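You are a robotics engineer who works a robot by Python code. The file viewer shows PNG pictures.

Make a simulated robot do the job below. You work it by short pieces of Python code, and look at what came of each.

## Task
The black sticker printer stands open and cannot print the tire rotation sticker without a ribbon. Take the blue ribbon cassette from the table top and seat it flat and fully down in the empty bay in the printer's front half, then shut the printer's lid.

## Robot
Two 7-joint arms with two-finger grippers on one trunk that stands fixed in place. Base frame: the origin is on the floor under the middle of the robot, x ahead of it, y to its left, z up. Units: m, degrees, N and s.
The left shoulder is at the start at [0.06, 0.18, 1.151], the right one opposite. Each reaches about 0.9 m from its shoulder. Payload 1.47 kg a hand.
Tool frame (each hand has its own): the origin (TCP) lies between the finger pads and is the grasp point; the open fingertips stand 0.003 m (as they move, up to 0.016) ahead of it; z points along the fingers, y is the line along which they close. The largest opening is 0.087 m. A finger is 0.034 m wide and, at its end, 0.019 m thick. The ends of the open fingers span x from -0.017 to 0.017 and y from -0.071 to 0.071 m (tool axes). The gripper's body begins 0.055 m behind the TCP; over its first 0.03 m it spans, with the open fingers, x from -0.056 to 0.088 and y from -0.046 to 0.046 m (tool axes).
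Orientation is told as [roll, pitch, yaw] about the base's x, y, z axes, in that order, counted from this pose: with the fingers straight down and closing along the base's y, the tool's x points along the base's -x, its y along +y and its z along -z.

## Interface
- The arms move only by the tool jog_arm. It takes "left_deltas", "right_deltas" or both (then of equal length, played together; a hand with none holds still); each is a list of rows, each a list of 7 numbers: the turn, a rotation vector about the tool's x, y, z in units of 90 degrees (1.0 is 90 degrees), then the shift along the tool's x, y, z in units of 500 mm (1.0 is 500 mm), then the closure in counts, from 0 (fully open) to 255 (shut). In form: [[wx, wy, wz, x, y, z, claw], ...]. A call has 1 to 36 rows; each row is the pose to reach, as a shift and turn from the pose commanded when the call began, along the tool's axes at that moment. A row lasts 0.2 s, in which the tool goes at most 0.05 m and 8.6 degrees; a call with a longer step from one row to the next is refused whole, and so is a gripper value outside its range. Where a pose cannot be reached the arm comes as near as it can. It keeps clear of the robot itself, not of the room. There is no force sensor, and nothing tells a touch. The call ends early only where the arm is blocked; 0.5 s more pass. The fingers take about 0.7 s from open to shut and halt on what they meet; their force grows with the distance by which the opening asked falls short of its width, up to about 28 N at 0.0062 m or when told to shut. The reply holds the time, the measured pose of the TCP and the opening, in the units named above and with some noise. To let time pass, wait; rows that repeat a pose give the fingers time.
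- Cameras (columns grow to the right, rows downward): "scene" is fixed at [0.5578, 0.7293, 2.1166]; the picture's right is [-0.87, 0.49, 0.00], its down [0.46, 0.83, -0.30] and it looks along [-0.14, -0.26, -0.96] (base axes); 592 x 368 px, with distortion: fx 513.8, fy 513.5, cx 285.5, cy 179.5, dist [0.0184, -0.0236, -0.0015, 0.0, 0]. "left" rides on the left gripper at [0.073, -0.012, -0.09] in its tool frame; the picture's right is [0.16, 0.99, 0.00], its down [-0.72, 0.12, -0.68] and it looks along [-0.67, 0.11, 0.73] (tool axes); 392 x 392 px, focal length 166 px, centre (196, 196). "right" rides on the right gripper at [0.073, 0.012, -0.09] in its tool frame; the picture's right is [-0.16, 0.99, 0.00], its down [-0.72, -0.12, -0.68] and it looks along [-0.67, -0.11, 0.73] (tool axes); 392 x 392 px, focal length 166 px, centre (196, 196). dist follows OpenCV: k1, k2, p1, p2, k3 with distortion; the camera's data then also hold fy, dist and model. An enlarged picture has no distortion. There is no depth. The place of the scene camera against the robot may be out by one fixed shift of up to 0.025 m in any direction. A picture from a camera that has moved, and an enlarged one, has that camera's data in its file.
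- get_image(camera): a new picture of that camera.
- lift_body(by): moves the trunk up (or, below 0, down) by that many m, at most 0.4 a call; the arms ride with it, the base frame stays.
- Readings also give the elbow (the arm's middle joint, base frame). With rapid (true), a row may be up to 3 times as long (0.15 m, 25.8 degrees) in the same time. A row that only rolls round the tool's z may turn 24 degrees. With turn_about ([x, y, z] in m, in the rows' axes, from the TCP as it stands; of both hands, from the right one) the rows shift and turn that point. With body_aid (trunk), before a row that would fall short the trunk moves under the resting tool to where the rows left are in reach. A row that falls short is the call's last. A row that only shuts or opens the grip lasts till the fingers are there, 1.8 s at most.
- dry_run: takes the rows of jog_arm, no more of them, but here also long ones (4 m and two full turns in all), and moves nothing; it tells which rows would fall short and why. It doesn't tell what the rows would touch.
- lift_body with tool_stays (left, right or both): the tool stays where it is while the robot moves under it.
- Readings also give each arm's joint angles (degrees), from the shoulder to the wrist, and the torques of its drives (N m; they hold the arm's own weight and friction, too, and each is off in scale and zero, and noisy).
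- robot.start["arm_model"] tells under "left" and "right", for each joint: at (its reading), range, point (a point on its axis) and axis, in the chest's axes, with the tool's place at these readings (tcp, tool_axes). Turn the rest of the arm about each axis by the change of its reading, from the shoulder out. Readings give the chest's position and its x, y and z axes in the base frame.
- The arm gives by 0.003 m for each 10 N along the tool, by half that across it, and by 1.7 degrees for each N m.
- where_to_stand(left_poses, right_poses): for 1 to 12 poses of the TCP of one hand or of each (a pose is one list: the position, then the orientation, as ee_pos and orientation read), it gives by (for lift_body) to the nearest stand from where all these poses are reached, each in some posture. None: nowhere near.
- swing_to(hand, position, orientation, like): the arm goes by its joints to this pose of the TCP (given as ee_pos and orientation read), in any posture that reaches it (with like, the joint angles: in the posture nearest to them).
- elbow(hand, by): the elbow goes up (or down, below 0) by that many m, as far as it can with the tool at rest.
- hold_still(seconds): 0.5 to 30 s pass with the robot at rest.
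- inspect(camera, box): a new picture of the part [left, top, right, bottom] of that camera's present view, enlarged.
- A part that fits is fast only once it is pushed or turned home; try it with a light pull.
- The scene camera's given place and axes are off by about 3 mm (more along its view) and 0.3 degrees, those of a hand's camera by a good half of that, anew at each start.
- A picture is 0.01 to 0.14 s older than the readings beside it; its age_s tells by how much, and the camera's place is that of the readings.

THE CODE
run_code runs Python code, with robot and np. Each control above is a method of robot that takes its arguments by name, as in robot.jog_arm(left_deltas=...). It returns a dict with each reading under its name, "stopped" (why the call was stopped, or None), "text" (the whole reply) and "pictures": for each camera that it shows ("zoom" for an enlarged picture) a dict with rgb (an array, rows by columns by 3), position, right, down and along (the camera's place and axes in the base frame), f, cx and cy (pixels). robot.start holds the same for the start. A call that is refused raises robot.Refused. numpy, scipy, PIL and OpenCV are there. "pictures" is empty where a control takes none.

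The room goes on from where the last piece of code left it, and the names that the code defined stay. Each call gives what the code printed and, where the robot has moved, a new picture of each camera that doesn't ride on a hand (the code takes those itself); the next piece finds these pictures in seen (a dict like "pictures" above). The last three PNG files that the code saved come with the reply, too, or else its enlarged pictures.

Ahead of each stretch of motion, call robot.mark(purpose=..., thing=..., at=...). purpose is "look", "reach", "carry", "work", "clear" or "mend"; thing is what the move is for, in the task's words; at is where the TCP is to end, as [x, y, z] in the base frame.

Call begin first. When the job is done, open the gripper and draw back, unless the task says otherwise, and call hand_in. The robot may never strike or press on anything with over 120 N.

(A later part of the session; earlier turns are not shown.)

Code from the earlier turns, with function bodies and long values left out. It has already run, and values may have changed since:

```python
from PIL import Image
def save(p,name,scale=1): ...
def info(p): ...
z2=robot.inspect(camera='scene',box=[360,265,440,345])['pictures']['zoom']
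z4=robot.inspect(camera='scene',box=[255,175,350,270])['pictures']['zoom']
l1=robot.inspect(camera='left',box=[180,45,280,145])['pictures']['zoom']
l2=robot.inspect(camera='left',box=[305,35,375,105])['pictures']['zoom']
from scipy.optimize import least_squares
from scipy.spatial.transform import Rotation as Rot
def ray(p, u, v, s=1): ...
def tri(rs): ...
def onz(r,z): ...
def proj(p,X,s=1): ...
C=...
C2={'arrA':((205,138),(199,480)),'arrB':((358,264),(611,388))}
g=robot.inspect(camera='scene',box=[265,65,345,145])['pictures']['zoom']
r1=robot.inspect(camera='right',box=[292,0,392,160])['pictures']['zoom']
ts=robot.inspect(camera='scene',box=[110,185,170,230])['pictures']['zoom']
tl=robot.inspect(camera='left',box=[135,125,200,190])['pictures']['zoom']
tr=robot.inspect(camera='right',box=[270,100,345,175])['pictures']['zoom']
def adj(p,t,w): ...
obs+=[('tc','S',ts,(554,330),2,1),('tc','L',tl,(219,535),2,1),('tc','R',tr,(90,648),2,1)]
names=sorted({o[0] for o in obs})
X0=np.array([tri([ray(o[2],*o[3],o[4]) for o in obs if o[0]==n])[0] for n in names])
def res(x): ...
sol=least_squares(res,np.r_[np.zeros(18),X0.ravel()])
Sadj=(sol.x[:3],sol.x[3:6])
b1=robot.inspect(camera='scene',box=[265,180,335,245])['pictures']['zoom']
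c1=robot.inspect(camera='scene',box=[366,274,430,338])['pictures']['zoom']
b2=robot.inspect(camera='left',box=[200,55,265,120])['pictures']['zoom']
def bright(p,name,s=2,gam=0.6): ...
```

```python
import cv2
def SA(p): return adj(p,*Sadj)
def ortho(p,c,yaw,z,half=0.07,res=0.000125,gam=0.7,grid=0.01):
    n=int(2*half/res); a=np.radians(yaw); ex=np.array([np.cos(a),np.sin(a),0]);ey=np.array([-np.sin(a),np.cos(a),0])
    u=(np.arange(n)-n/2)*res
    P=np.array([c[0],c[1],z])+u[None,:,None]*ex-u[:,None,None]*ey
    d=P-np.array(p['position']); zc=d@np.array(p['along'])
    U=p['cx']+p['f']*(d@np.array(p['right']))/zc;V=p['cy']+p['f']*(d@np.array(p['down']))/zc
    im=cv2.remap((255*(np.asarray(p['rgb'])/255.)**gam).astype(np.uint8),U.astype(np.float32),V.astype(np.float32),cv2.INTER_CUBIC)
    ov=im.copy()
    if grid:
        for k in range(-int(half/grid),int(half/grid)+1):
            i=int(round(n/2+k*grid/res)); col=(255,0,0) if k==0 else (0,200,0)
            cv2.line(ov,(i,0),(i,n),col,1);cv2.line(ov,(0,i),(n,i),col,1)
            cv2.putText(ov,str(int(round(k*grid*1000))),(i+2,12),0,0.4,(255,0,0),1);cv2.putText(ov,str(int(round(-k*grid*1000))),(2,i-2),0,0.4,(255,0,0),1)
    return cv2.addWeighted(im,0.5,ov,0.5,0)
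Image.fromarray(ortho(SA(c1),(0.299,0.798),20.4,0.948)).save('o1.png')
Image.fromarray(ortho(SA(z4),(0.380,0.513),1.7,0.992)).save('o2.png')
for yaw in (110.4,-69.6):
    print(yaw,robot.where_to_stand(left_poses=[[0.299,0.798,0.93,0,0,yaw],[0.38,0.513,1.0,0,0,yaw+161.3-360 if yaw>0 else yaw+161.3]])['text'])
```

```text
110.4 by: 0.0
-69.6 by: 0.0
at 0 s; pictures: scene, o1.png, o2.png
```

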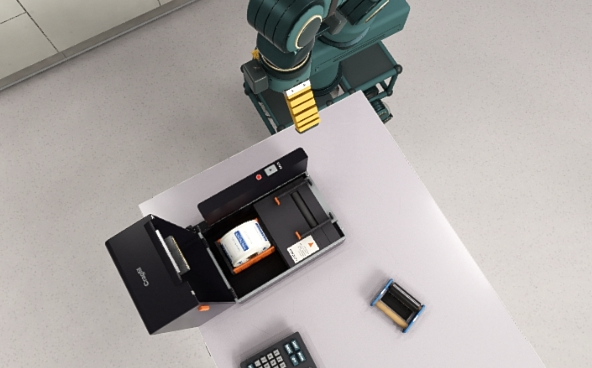

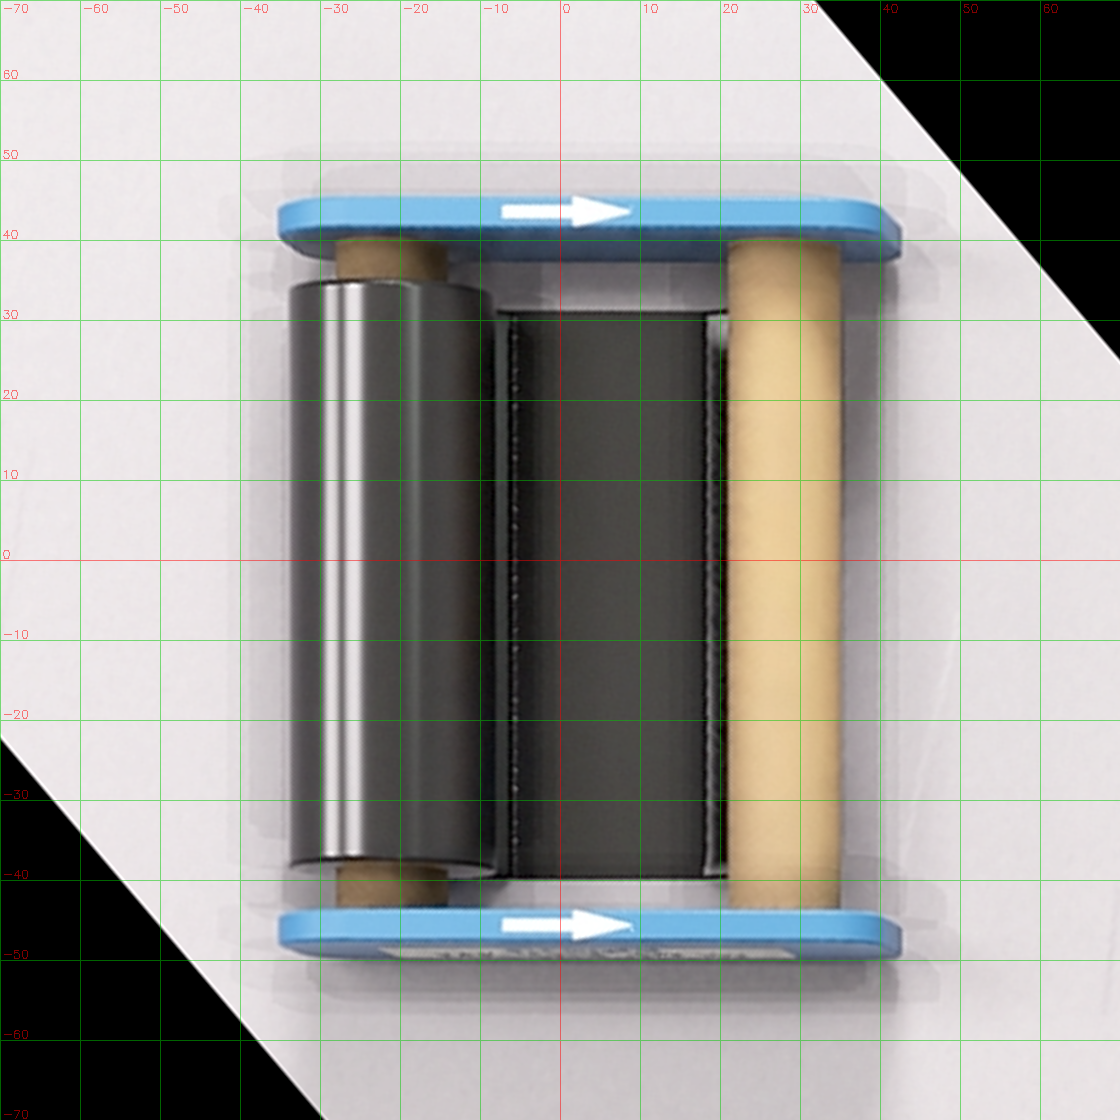

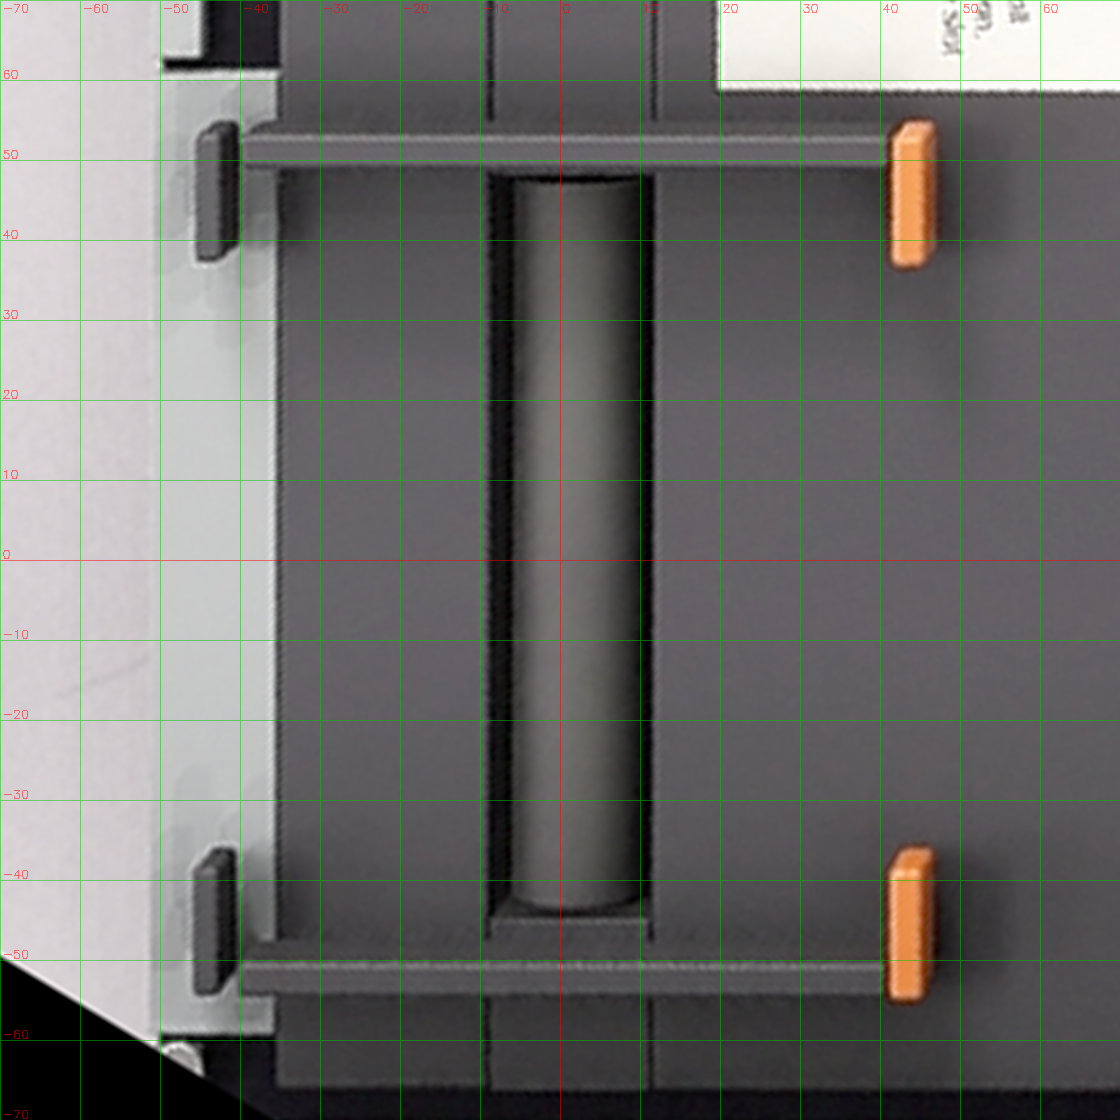

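```python
from scipy.spatial.transform import Slerp
from scipy.interpolate import CubicSpline, PchipInterpolator
R0=np.diag([-1.,1,-1])
def RR(rpy): return Rot.from_euler('xyz',rpy,degrees=True).as_matrix()@R0
def rpy(Rm): return Rot.from_matrix(Rm@R0.T).as_euler('xyz',degrees=True)
cmd={'p':np.array(robot.start['left_ee_pos']),'R':RR([0,0,0])}
def mkrows(poses):
    rows=[];prev=np.zeros(3)
    for p,Rm,c in poses:
        w=Rot.from_matrix(cmd['R'].T@Rm).as_rotvec()
        n=np.linalg.norm(w)
        if n>1e-6:
            w2=w*(n-2*np.pi)/n
            if np.linalg.norm(w2-prev)<np.linalg.norm(w-prev): w=w2
        prev=w
        t=cmd['R'].T@(np.array(p)-cmd['p'])
        rows.append([float(v) for v in list(w/(np.pi/2))+list(t/0.5)]+[int(round(c))])
    return rows
def steps(poses):
    P=[cmd['p']]+[q[0] for q in poses];Rs=[cmd['R']]+[q[1] for q in poses]
    return max(np.linalg.norm(np.array(P[i+1])-P[i]) for i in range(len(poses))),max(np.degrees(Rot.from_matrix(Rs[i].T@Rs[i+1]).magnitude()) for i in range(len(poses)))
def show(r):
    for k in r:
        if k.startswith('left') or k in('stopped','clock','chest position'): print(k,r[k])
def go(poses,**kw):
    print('max step',steps(poses))
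    r=robot.jog_arm(left_deltas=mkrows(poses),**kw); show(r)
    cmd['p']=np.array(poses[-1][0],float);cmd['R']=poses[-1][1]
    return r
def ease(n,a=0.25):
    t=np.linspace(0,1,2001); v=np.minimum(1,np.minimum(t,1-t)/a); v=np.sin(v*np.pi/2)
    s=np.cumsum(v);s=(s-s[0])/(s[-1]-s[0]); return np.interp(np.arange(1,n+1)/n,t,s)
def bez(P,s):
    P=[np.array(p,float) for p in P]
    while len(P)>1: P=[(1-s)*a+s*b for a,b in zip(P[:-1],P[1:])]
    return P[0]
a=np.radians(20.4); ex=np.array([np.cos(a),np.sin(a),0]);ey=np.array([-np.sin(a),np.cos(a),0])
G=np.array([0.299,0.798,0.934])+ex*(-0.0022)+ey*(-0.0012); print(G)
H=G+[0,0,0.075]
app=[(bez([cmd['p'],cmd['p']+[-0.03,0.15,-0.09],H+[0,-0.02,0.14],H],s),RR([0,0,110.4*min(1,s*1.05)]),0) for s in ease(19)]
print(steps(app))
test=app+[(G,RR([0,0,110.4]),0),(G+[0,0,0.15],RR([0,0,100]),0)]+[(np.array([0.3,0.78,1.1])*(1-s)+s*np.array([0.38,0.513,1.12]),RR([0,0,100-188.3*s]),0) for s in np.linspace(0.1,1,10)]+[([0.38,0.513,1.0],RR([0,0,-88.3]),0)]
d=robot.dry_run(left_deltas=mkrows(test)); print(d['text'])
for uv in [(165,585),(218,135),(150,700)]: print(onz(ray(l1,*uv,2),1.08))
```

```text
[0.2974 0.7961 0.934 ]
(np.float64(0.040074780300926156), np.float64(7.455677471921449))
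every row is in reach
[0.4349 0.4425 1.08  ]
[0.3289 0.4367 1.08  ]
[0.4701 0.444  1.08  ]
at 0 s; pictures: scene
```

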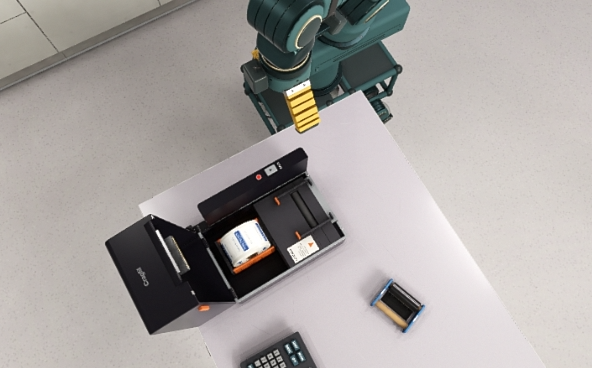

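```python
ll=robot.inspect(camera='left',box=[175,150,270,245])['pictures']['zoom']
rl=robot.inspect(camera='right',box=[292,135,392,235])['pictures']['zoom']
sl=robot.inspect(camera='scene',box=[95,205,255,340])['pictures']['zoom']
bright(ll,'ll.png',3,0.5);bright(rl,'rl.png',2,0.5);bright(sl,'sl.png',3,0.5)
```

```text
at 0 s; pictures: ll.png, rl.png, sl.png
```

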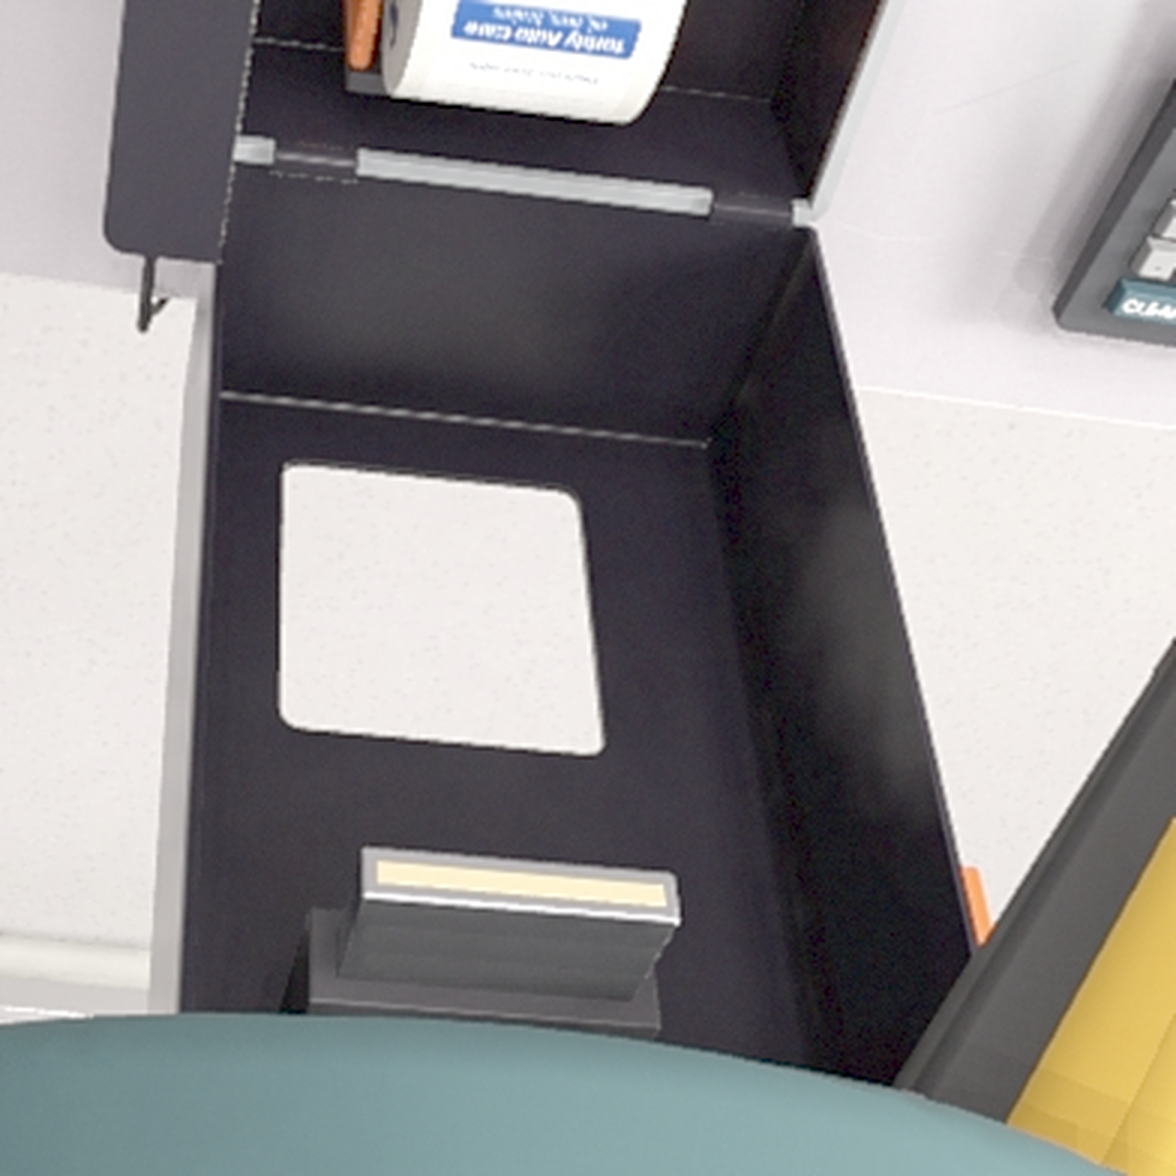

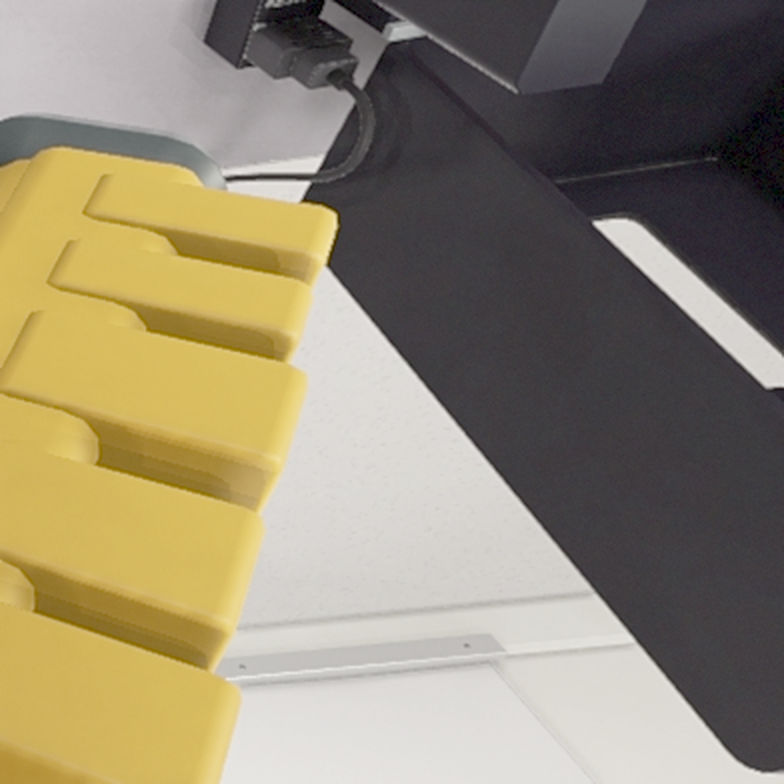

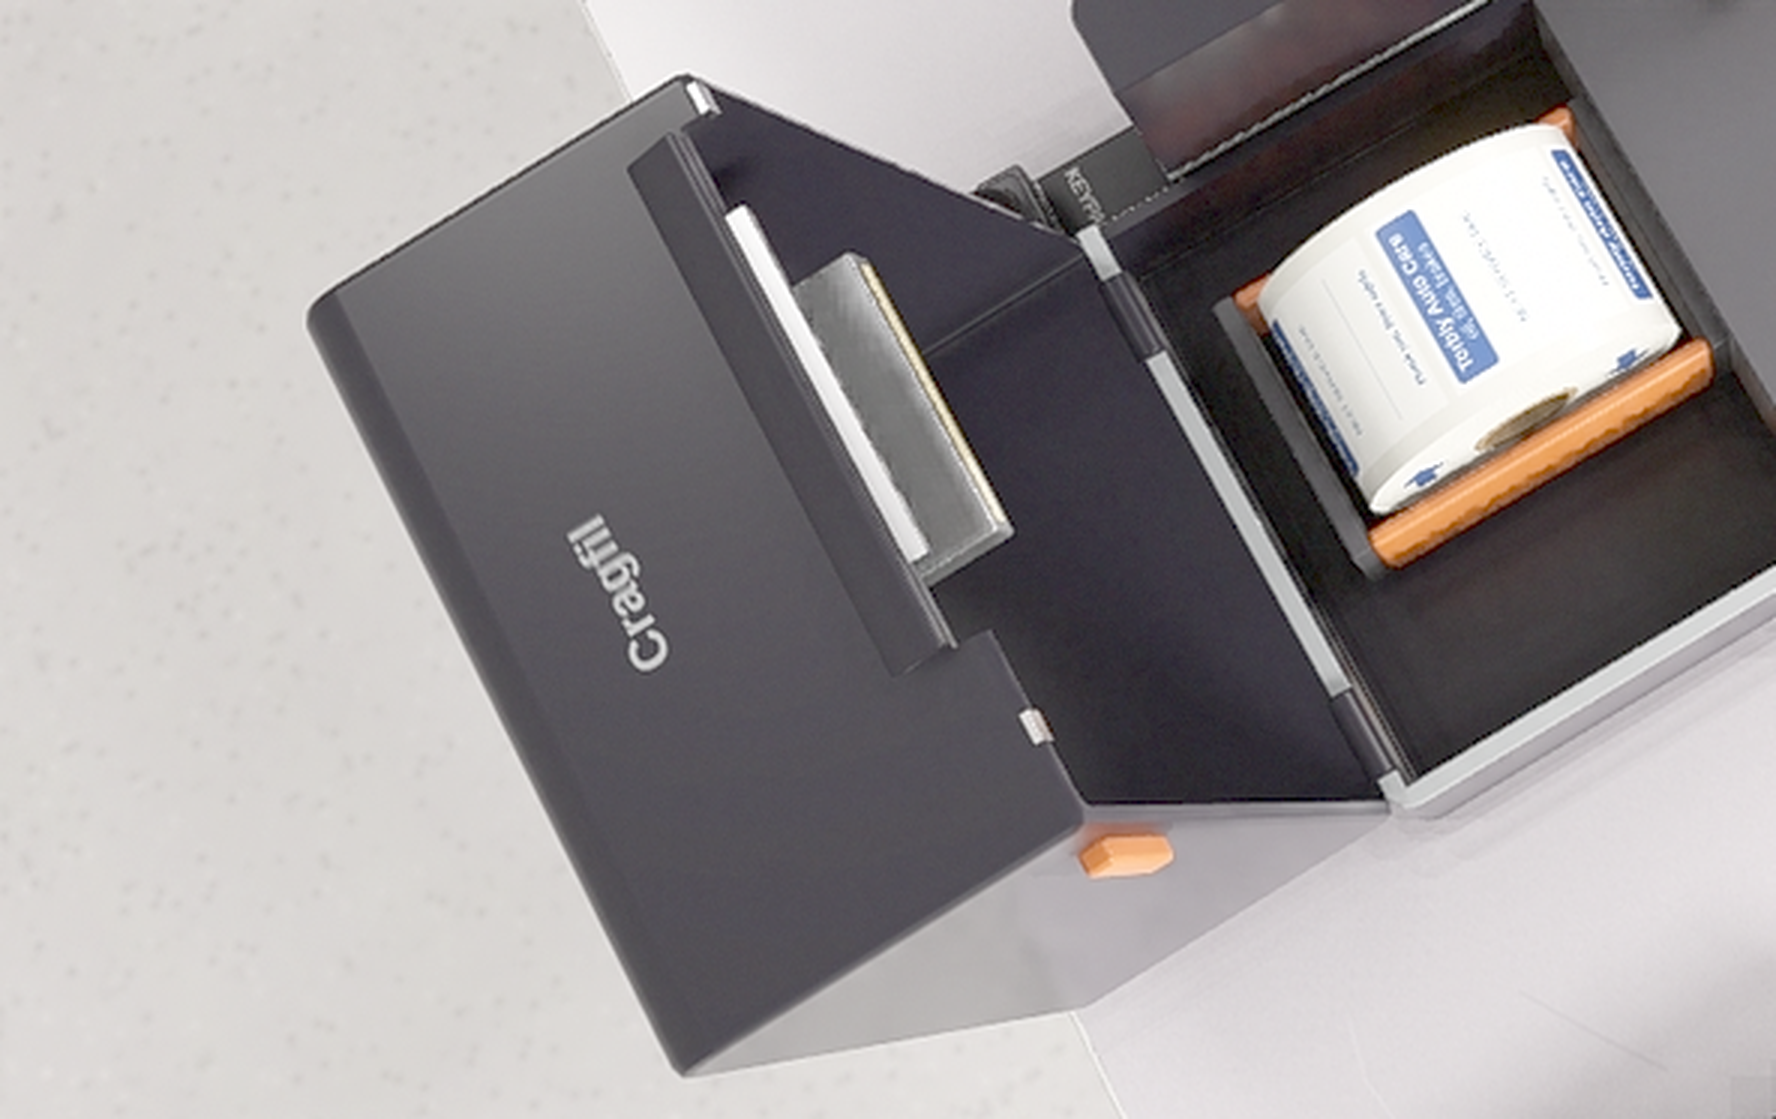

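```python
robot.mark(purpose='reach',thing='blue ribbon cassette',at=[float(v) for v in G])
r=go(app)
h1=robot.get_image(camera='left')['pictures']['left']; save(h1,'h1.png',2); print(info(h1))
uv=proj(h1,[0.299,0.798,0.94]);print(uv)
h1z=robot.inspect(camera='left',box=[int(uv[0]-75),int(uv[1]-75),int(uv[0]+75),int(uv[1]+75)])['pictures']['zoom']; save(h1z,'h1z.png',3)
Image.fromarray(ortho(h1z,(0.299,0.798),20.4,0.949)).save('o1.png')
```

```text
max step (np.float64(0.040074780300926156), np.float64(7.455677471921449))
stopped None
clock 4.3
left_ee_pos [0.2982, 0.7975, 1.0078]
left_orientation [-0.1, -0.1, 110.4]
left_gripper_width 0.0868
left_joint angles [55.0, 44.5, -27.7, 51.3, 14.1, 68.2, 35.1]
left_joint torques [-1.41, -30.31, -2.07, -8.64, -0.09, -0.13, -0.15]
left_elbow [0.2059, 0.4851, 1.2919]
left joints allow a turn about the tool's z of [220.0, -150.0]
chest position [0.0304, -0.0001, 1.1505]
{'position': array([0.3347, 0.7341, 1.0988]), 'right': array([-0.8706, -0.492 , -0.0039]), 'down': array([-0.3628,  0.6366,  0.6805]), 'along': array([-0.3323,  0.5939, -0.7327]), 'f': 165.6, 'cx': 196.0, 'cy': 196.0, 'age_s': 0.023}
[196.2601 141.7527]
at 4 s; pictures: scene, h1.png, h1z.png, o1.png
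```

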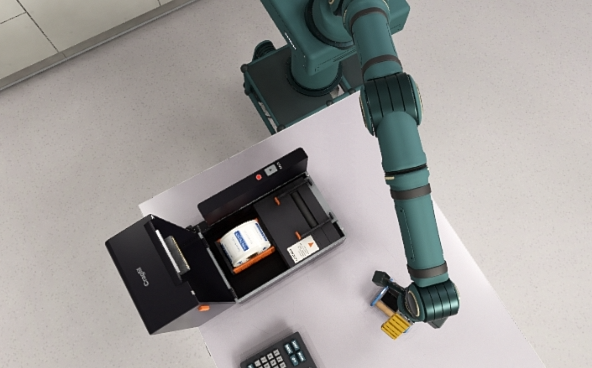

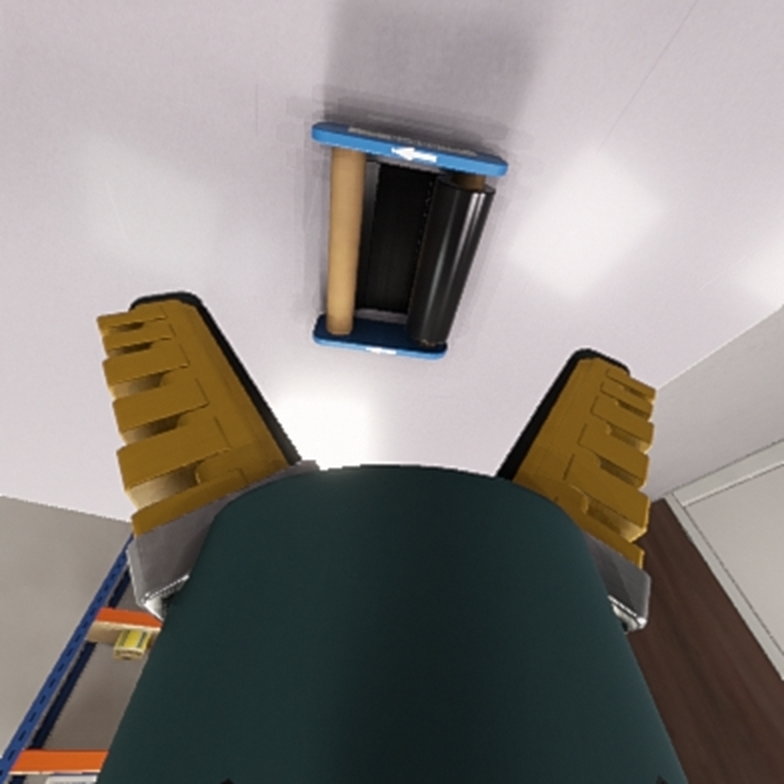

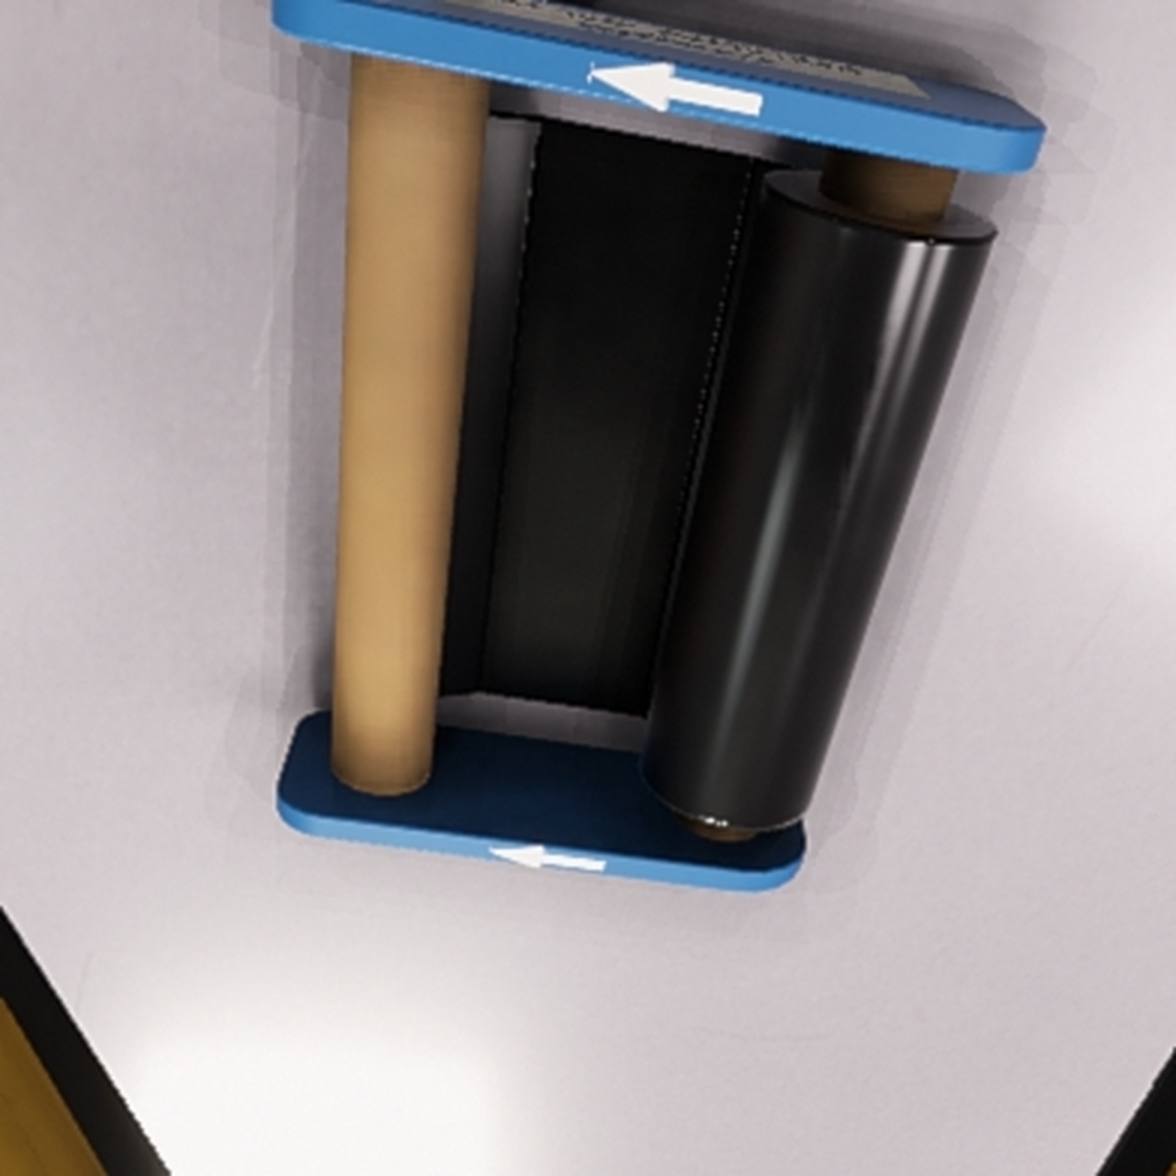

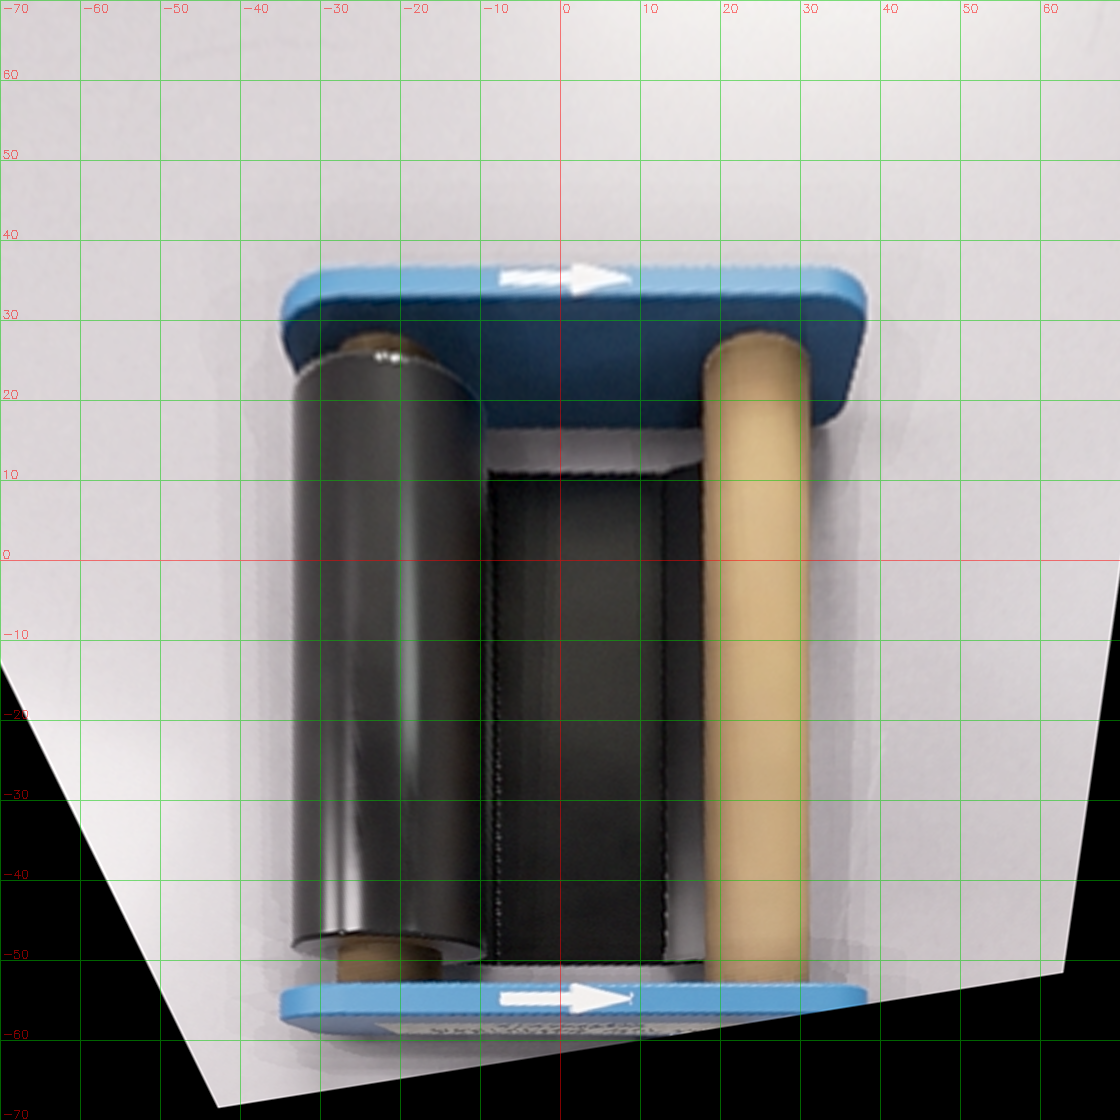

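```python
obs=[o for o in obs if not o[0].startswith('arr')]
obs+=[('arrA','S',c1,(584,357),3,1.5),('arrB','S',c1,(1155,828),3,1.5),('tlA','S',c1,(660,260),3,1.5),('tlB','S',c1,(1228,729),3,1.5),
('arrA','L',l2,(199,480),2,2),('arrB','L',l2,(611,388),2,2),('tlA','L',l2,(217,398),2,1.5),('tlB','L',l2,(641,301),2,1.5),
('arrA','L',h1z,(590,74),3,2),('arrB','L',h1z,(490,851),3,2),('tlA','L',h1z,(761,104),3,2),('tlB','L',h1z,(605,866),3,2)]
def camR(p): return np.array([p['right'],p['down'],p['along']]).T
def adjc(p,t,w): # offsets in camera frame
    M=camR(p); return adj(p,M@t,M@w)
def bundle(obs,extra=None):
    names=sorted({o[0] for o in obs})
    views=sorted({tuple(np.round(o[2]['position'],2)) for o in obs if o[1]!='S'})
    vi=[views.index(tuple(np.round(o[2]['position'],2))) if o[1]!='S' else -1 for o in obs]
    X0=np.array([tri([ray(o[2],*o[3],o[4]) for o in obs if o[0]==n])[0] for n in names]); nv=len(views)
    def res(x,parts=False):
        cams={c:(x[6*i:6*i+3],x[6*i+3:6*i+6]) for i,c in enumerate('SLR')}
        V=x[18:18+6*nv].reshape(-1,6); P=x[18+6*nv:].reshape(-1,3); r=[]
        for (n,c,p,uv,s,sg),i in zip(obs,vi):
            q=adj(p,*cams[c]) if c=='S' else adj(adjc(p,*cams[c]),V[i,:3],V[i,3:])
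            r+=list((proj(q,P[names.index(n)],s)-uv)/(1.5*sg))
        r+=list(cams['S'][0]/0.014)+list(cams['S'][1]/np.radians(0.25))
        for c in 'LR': r+=list(cams[c][0]/0.0015)+list(cams[c][1]/np.radians(0.15))
        r+=list((V[:,:3]/0.0004).ravel())+list((V[:,3:]/np.radians(0.06)).ravel())
        r+=list((proj(adj(g,*cams['S']),[0.3768,0.4194+0.069,1.400],2)-(641,573))/20)
        if extra: r+=extra(dict(zip(names,P)))
        return np.array(r)
    sol=least_squares(res,np.r_[np.zeros(18+6*nv),X0.ravel()],x_scale=0.001)
    print(sol.x[:18+6*nv].reshape(-1,6),sol.cost)
    P=dict(zip(names,sol.x[18+6*nv:].reshape(-1,3)))
    for n in names: print(n,P[n])
    return sol.x,P
def extra(P): return [(P['arrA'][2]-P[k][2])/0.0003 for k in('arrB','tlA','tlB')]+[(P['tip'][2]-P[k][2])/0.0003 for k in('lab1','lab2','lab3','lab4')]
x,P=bundle(obs,extra)
Sadj=(x[:3],x[3:6]);Ladj=(x[6:9],x[9:12])
cc=(P['arrA']+P['arrB']+P['tlA']+P['tlB'])/4; dv=P['arrB']+P['tlB']-P['arrA']-P['tlA']; print(cc,np.degrees(np.arctan2(dv[1],dv[0]))-90,np.linalg.norm(dv)/2)
Image.fromarray(ortho(adjc(h1z,*Ladj),cc,20.4,cc[2])).save('o1.png')
```

```text
[[-0.0053  0.0044 -0.0138 -0.0019  0.0003 -0.0029]
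 [-0.0006  0.002   0.0024 -0.0016 -0.0011  0.0011]
 [ 0.0005  0.0005 -0.0002 -0.0009  0.0012  0.0007]
 [ 0.0001 -0.0001 -0.     -0.0001 -0.0002 -0.0002]
 [ 0.      0.      0.      0.0002 -0.0002  0.0001]
 [-0.0001  0.0001 -0.      0.      0.0001 -0.    ]] 8.0329366954603
arrA [0.3253 0.7528 0.9521]
arrB [0.2945 0.8352 0.9521]
bk1 [0.3394 0.4654 0.9993]
bk2 [0.3369 0.5551 0.9986]
lab1 [0.4581 0.5699 0.9923]
lab2 [0.398  0.5692 0.9922]
lab3 [0.3972 0.6049 0.9922]
lab4 [0.4573 0.6065 0.9922]
led [0.4441 0.4245 1.0851]
mag [0.3302 0.5903 0.9921]
or1 [0.4255 0.4675 0.9982]
or2 [0.4231 0.5576 0.9984]
tc [0.7092 0.2964 0.923 ]
tip [0.4012 0.587  0.9922]
tlA [0.3104 0.7471 0.952 ]
tlB [0.2798 0.8297 0.952 ]
[0.3025 0.7912 0.9521] 20.407709321078755 0.08805494887776487
at 4 s; pictures: o1.png
```

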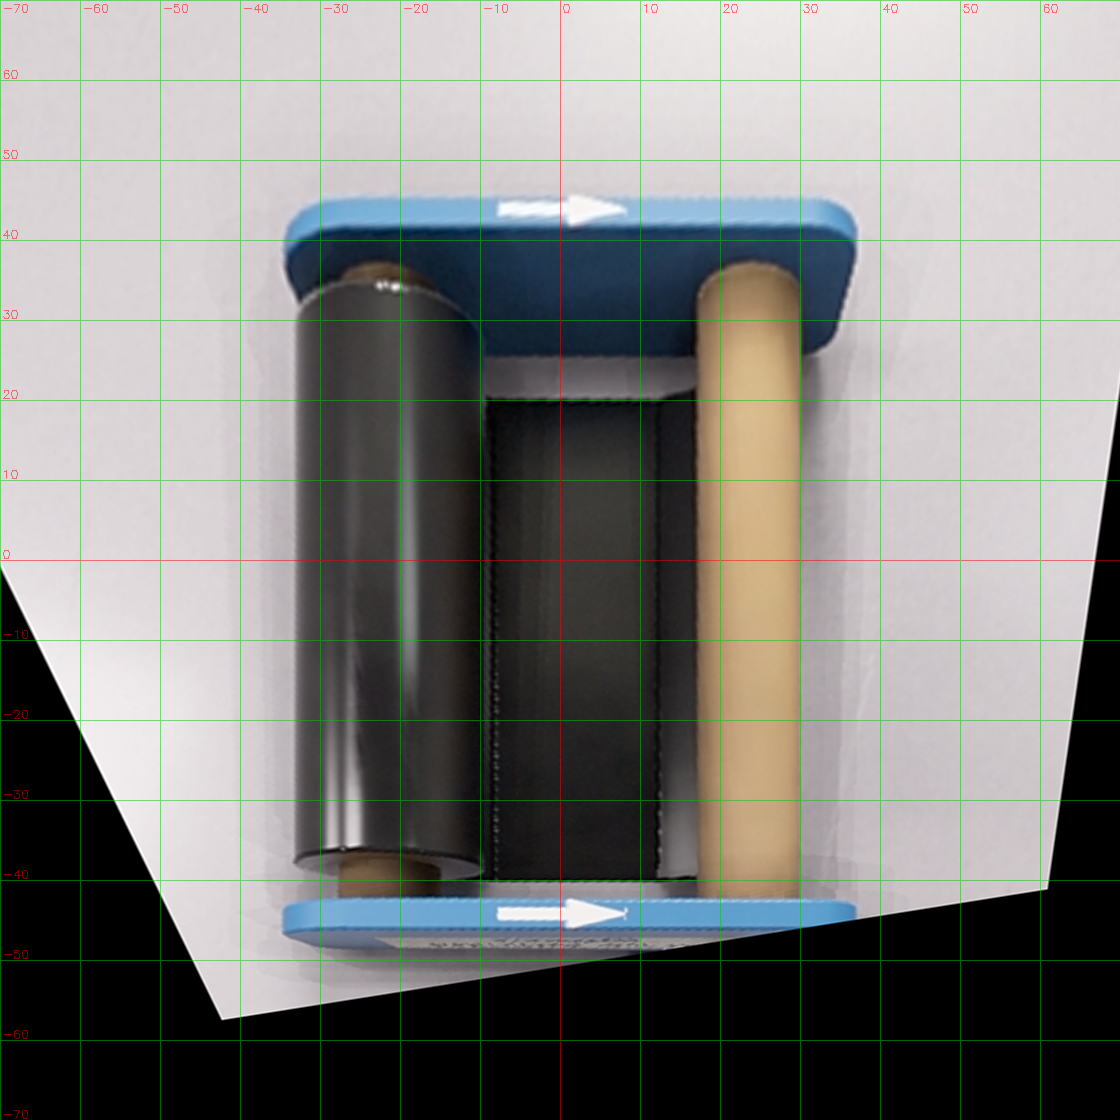

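```python
G=np.array([cc[0],cc[1],0.9388])+ex*(-0.0029); print(G)
robot.mark(purpose='reach',thing='blue ribbon cassette',at=[float(v) for v in G])
Rg=RR([0,0,110.4])
p0=cmd['p'].copy()
path=[(bez([p0,G+[0,0,0.05],G+[0,0,0.025],G],s),Rg,0) for s in ease(6,0.35)]
path+=[(G,Rg,0),(G,Rg,255)]
r=go(path)
h2=robot.get_image(camera='left')['pictures']['left']; save(h2,'h2.png',3); print(info(h2))
```

```text
[0.2998 0.7902 0.9388]
max step (np.float64(0.01627850552782153), np.float64(0.0))
stopped None
clock 7.2
left_ee_pos [0.2995, 0.7927, 0.9393]
left_orientation [-0.1, -0.1, 110.4]
left_gripper_width 0.0656
left_joint angles [55.8, 49.1, -26.6, 54.3, 15.3, 60.7, 34.6]
left_joint torques [-1.46, -30.38, -2.07, -8.23, -0.06, -0.02, -0.1]
left_elbow [0.2124, 0.4932, 1.2629]
left joints allow a turn about the tool's z of [230.0, -150.0]
chest position [0.0303, -0.0002, 1.1505]
{'position': array([0.3357, 0.7281, 1.0298]), 'right': array([-0.8709, -0.4914, -0.0034]), 'down': array([-0.3618,  0.6366,  0.681 ]), 'along': array([-0.3324,  0.5944, -0.7323]), 'f': 165.6, 'cx': 196.0, 'cy': 196.0, 'age_s': 0.038}
at 7 s; pictures: scene, h2.png
```

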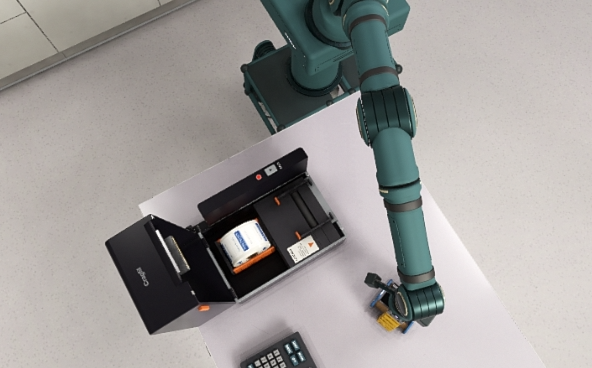

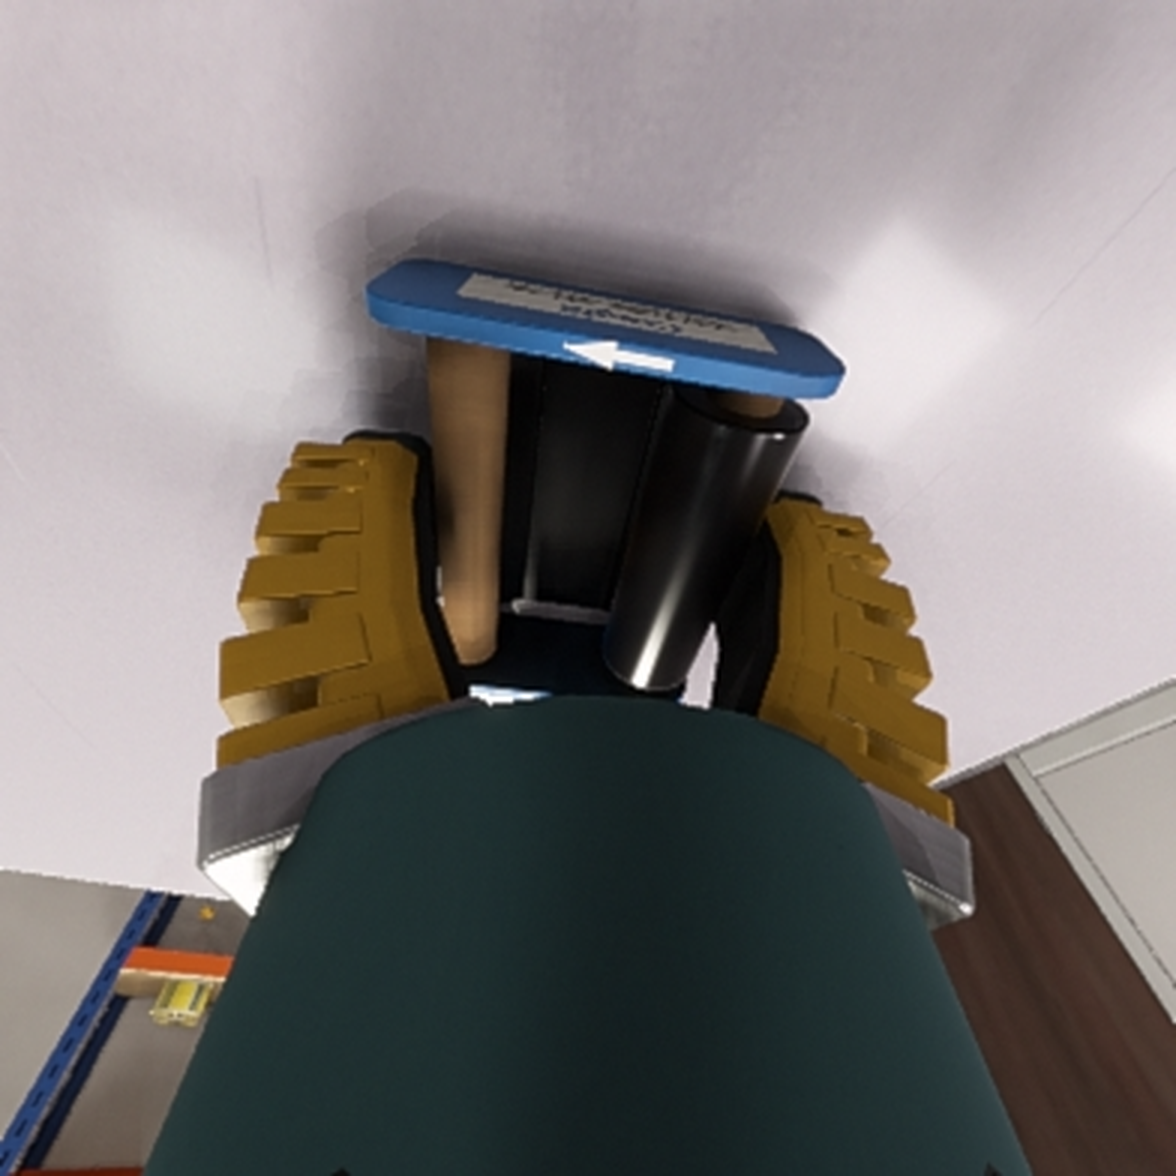

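```python
h2z=robot.inspect(camera='left',box=[110,70,295,255])['pictures']['zoom']; r2=r
bayc=(P['or1']+P['or2']+P['bk1']+P['bk2'])/4; print(bayc)
byaw=1.6; b=np.radians(byaw); bx=np.array([np.cos(b),np.sin(b),0]);by=np.array([-np.sin(b),np.cos(b),0])
T=np.array([bayc[0],bayc[1],1.008])+bx*0.0029+by*(-0.002)
Hb=T+[0,0,0.045]; print(Hb)
N=32; ss=ease(N,0.18)
sr=np.r_[np.zeros(2),ease(28,0.14),np.ones(2)]
p0=cmd['p'].copy()
ctrl=[p0,p0+[0,0,0.17],p0+[0.01,-0.04,0.19],Hb+[-0.01,0.07,0.085],Hb+[0,0,0.075],Hb]
tt=np.linspace(0,1,500); pts=np.array([bez(ctrl,t) for t in tt]); al=np.r_[0,np.cumsum(np.linalg.norm(np.diff(pts,axis=0),axis=1))]
car=[(bez(ctrl,np.interp(s*al[-1],al,tt)),RR([0,0,110.4+(byaw-90-110.4)*q]),255) for s,q in zip(ss,sr)]
for c in car: print(c[0],rpy(c[1]).round(0))
print(steps(car))
print(robot.dry_run(left_deltas=mkrows(car+[(T,car[-1][1],255)]))['text'])
```

```text
[0.3812 0.5114 0.9986]
[0.3842 0.5095 1.053 ]
[0.2998 0.7902 0.941 ] [  0.   0. 110.]
[0.2998 0.7901 0.9475] [  0.   0. 110.]
[0.2998 0.7899 0.9577] [  0.   0. 109.]
[0.3    0.7895 0.9709] [  0.   0. 104.]
[0.3003 0.7884 0.9862] [ 0.  0. 98.]
[0.3008 0.7866 1.0022] [ 0.  0. 90.]
[0.3016 0.7839 1.0182] [ 0.  0. 82.]
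[0.3029 0.7799 1.0338] [ 0.  0. 74.]
[0.3046 0.7742 1.049 ] [ 0.  0. 66.]
[0.307  0.7667 1.0631] [ 0.  0. 58.]
[0.3101 0.7572 1.0759] [ 0.  0. 50.]
[0.3138 0.746  1.087 ] [ 0.  0. 43.]
[0.3179 0.7333 1.0962] [ 0.  0. 35.]
[0.3224 0.7196 1.1036] [ 0.  0. 27.]
[0.3271 0.7052 1.1095] [ 0.  0. 19.]
[0.332  0.6904 1.1141] [ 0.  0. 11.]
[0.3368 0.6753 1.1175] [0. 0. 3.]
[0.3417 0.66   1.12  ] [ 0.  0. -5.]
[0.3466 0.6446 1.1216] [  0.   0. -13.]
[0.3514 0.6291 1.1224] [  0.   0. -21.]
[0.3562 0.6136 1.1224] [  0.   0. -29.]
[0.3609 0.5981 1.1215] [  0.   0. -36.]
[0.3655 0.5826 1.1196] [  0.   0. -44.]
[0.3699 0.5673 1.1166] [  0.   0. -52.]
[0.374  0.5523 1.112 ] [  0.   0. -60.]
[0.3778 0.538  1.1053] [  0.   0. -68.]
[0.3809 0.5254 1.0958] [  0.   0. -76.]
[0.3829 0.5163 1.0838] [  0.   0. -82.]
[0.3838 0.5116 1.0716] [  0.   0. -87.]
[0.3841 0.5099 1.0616] [  0.   0. -88.]
[0.3842 0.5095 1.0552] [  0.   0. -88.]
[0.3842 0.5095 1.053 ] [  0.   0. -88.]
(np.float64(0.016233582785343283), np.float64(7.904231276127408))
every row is in reach
at 7 s; pictures: scene, 034_zoom.png
```

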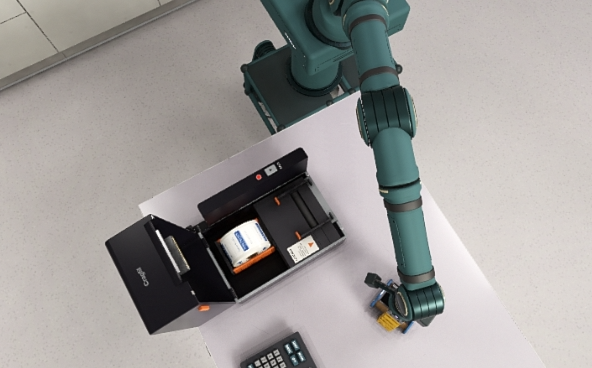

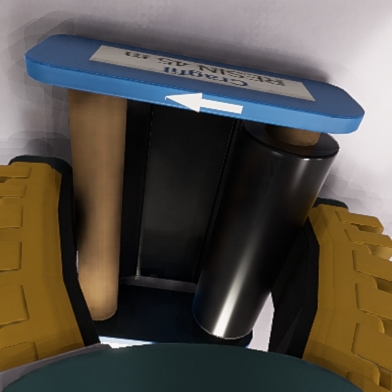

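```python
robot.mark(purpose='carry',thing='blue ribbon cassette',at=[float(v) for v in T])
r=go(car); r3=r
h3=robot.get_image(camera='left')['pictures']['left']; bright(h3,'h3.png',3,0.7); print(info(h3))
h3z=robot.inspect(camera='left',box=[110,70,295,255])['pictures']['zoom']
h3y=robot.inspect(camera='left',box=[110,20,300,210])['pictures']['zoom']; bright(h3y,'h3y.png',3,0.6)
Image.fromarray(np.hstack([h2z['rgb'],h3z['rgb']])).resize((1568,784),Image.LANCZOS).save('cmp.png')
```

```text
max step (np.float64(0.016233582785343283), np.float64(7.904231276127408))
stopped None
clock 13.8
left_ee_pos [0.3846, 0.5119, 1.0523]
left_orientation [0.0, 0.2, -88.3]
left_gripper_width 0.0657
left_joint angles [43.7, 13.4, 3.5, 107.9, -22.1, 47.5, -115.2]
left_joint torques [-1.34, -19.89, 4.05, -7.58, -0.03, -0.15, -0.14]
left_elbow [0.1478, 0.3731, 1.4446]
left joints allow a turn about the tool's z of [60.0, -360.0]
chest position [0.0304, -0.0002, 1.1505]
{'position': array([0.3713, 0.5847, 1.1432]), 'right': array([0.9823, 0.1873, 0.0007]), 'down': array([ 0.1372, -0.722 ,  0.6782]), 'along': array([ 0.1276, -0.6661, -0.7349]), 'f': 165.6, 'cx': 196.0, 'cy': 196.0, 'age_s': 0.027}
at 14 s; pictures: scene, h3.png, h3y.png, cmp.png
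```

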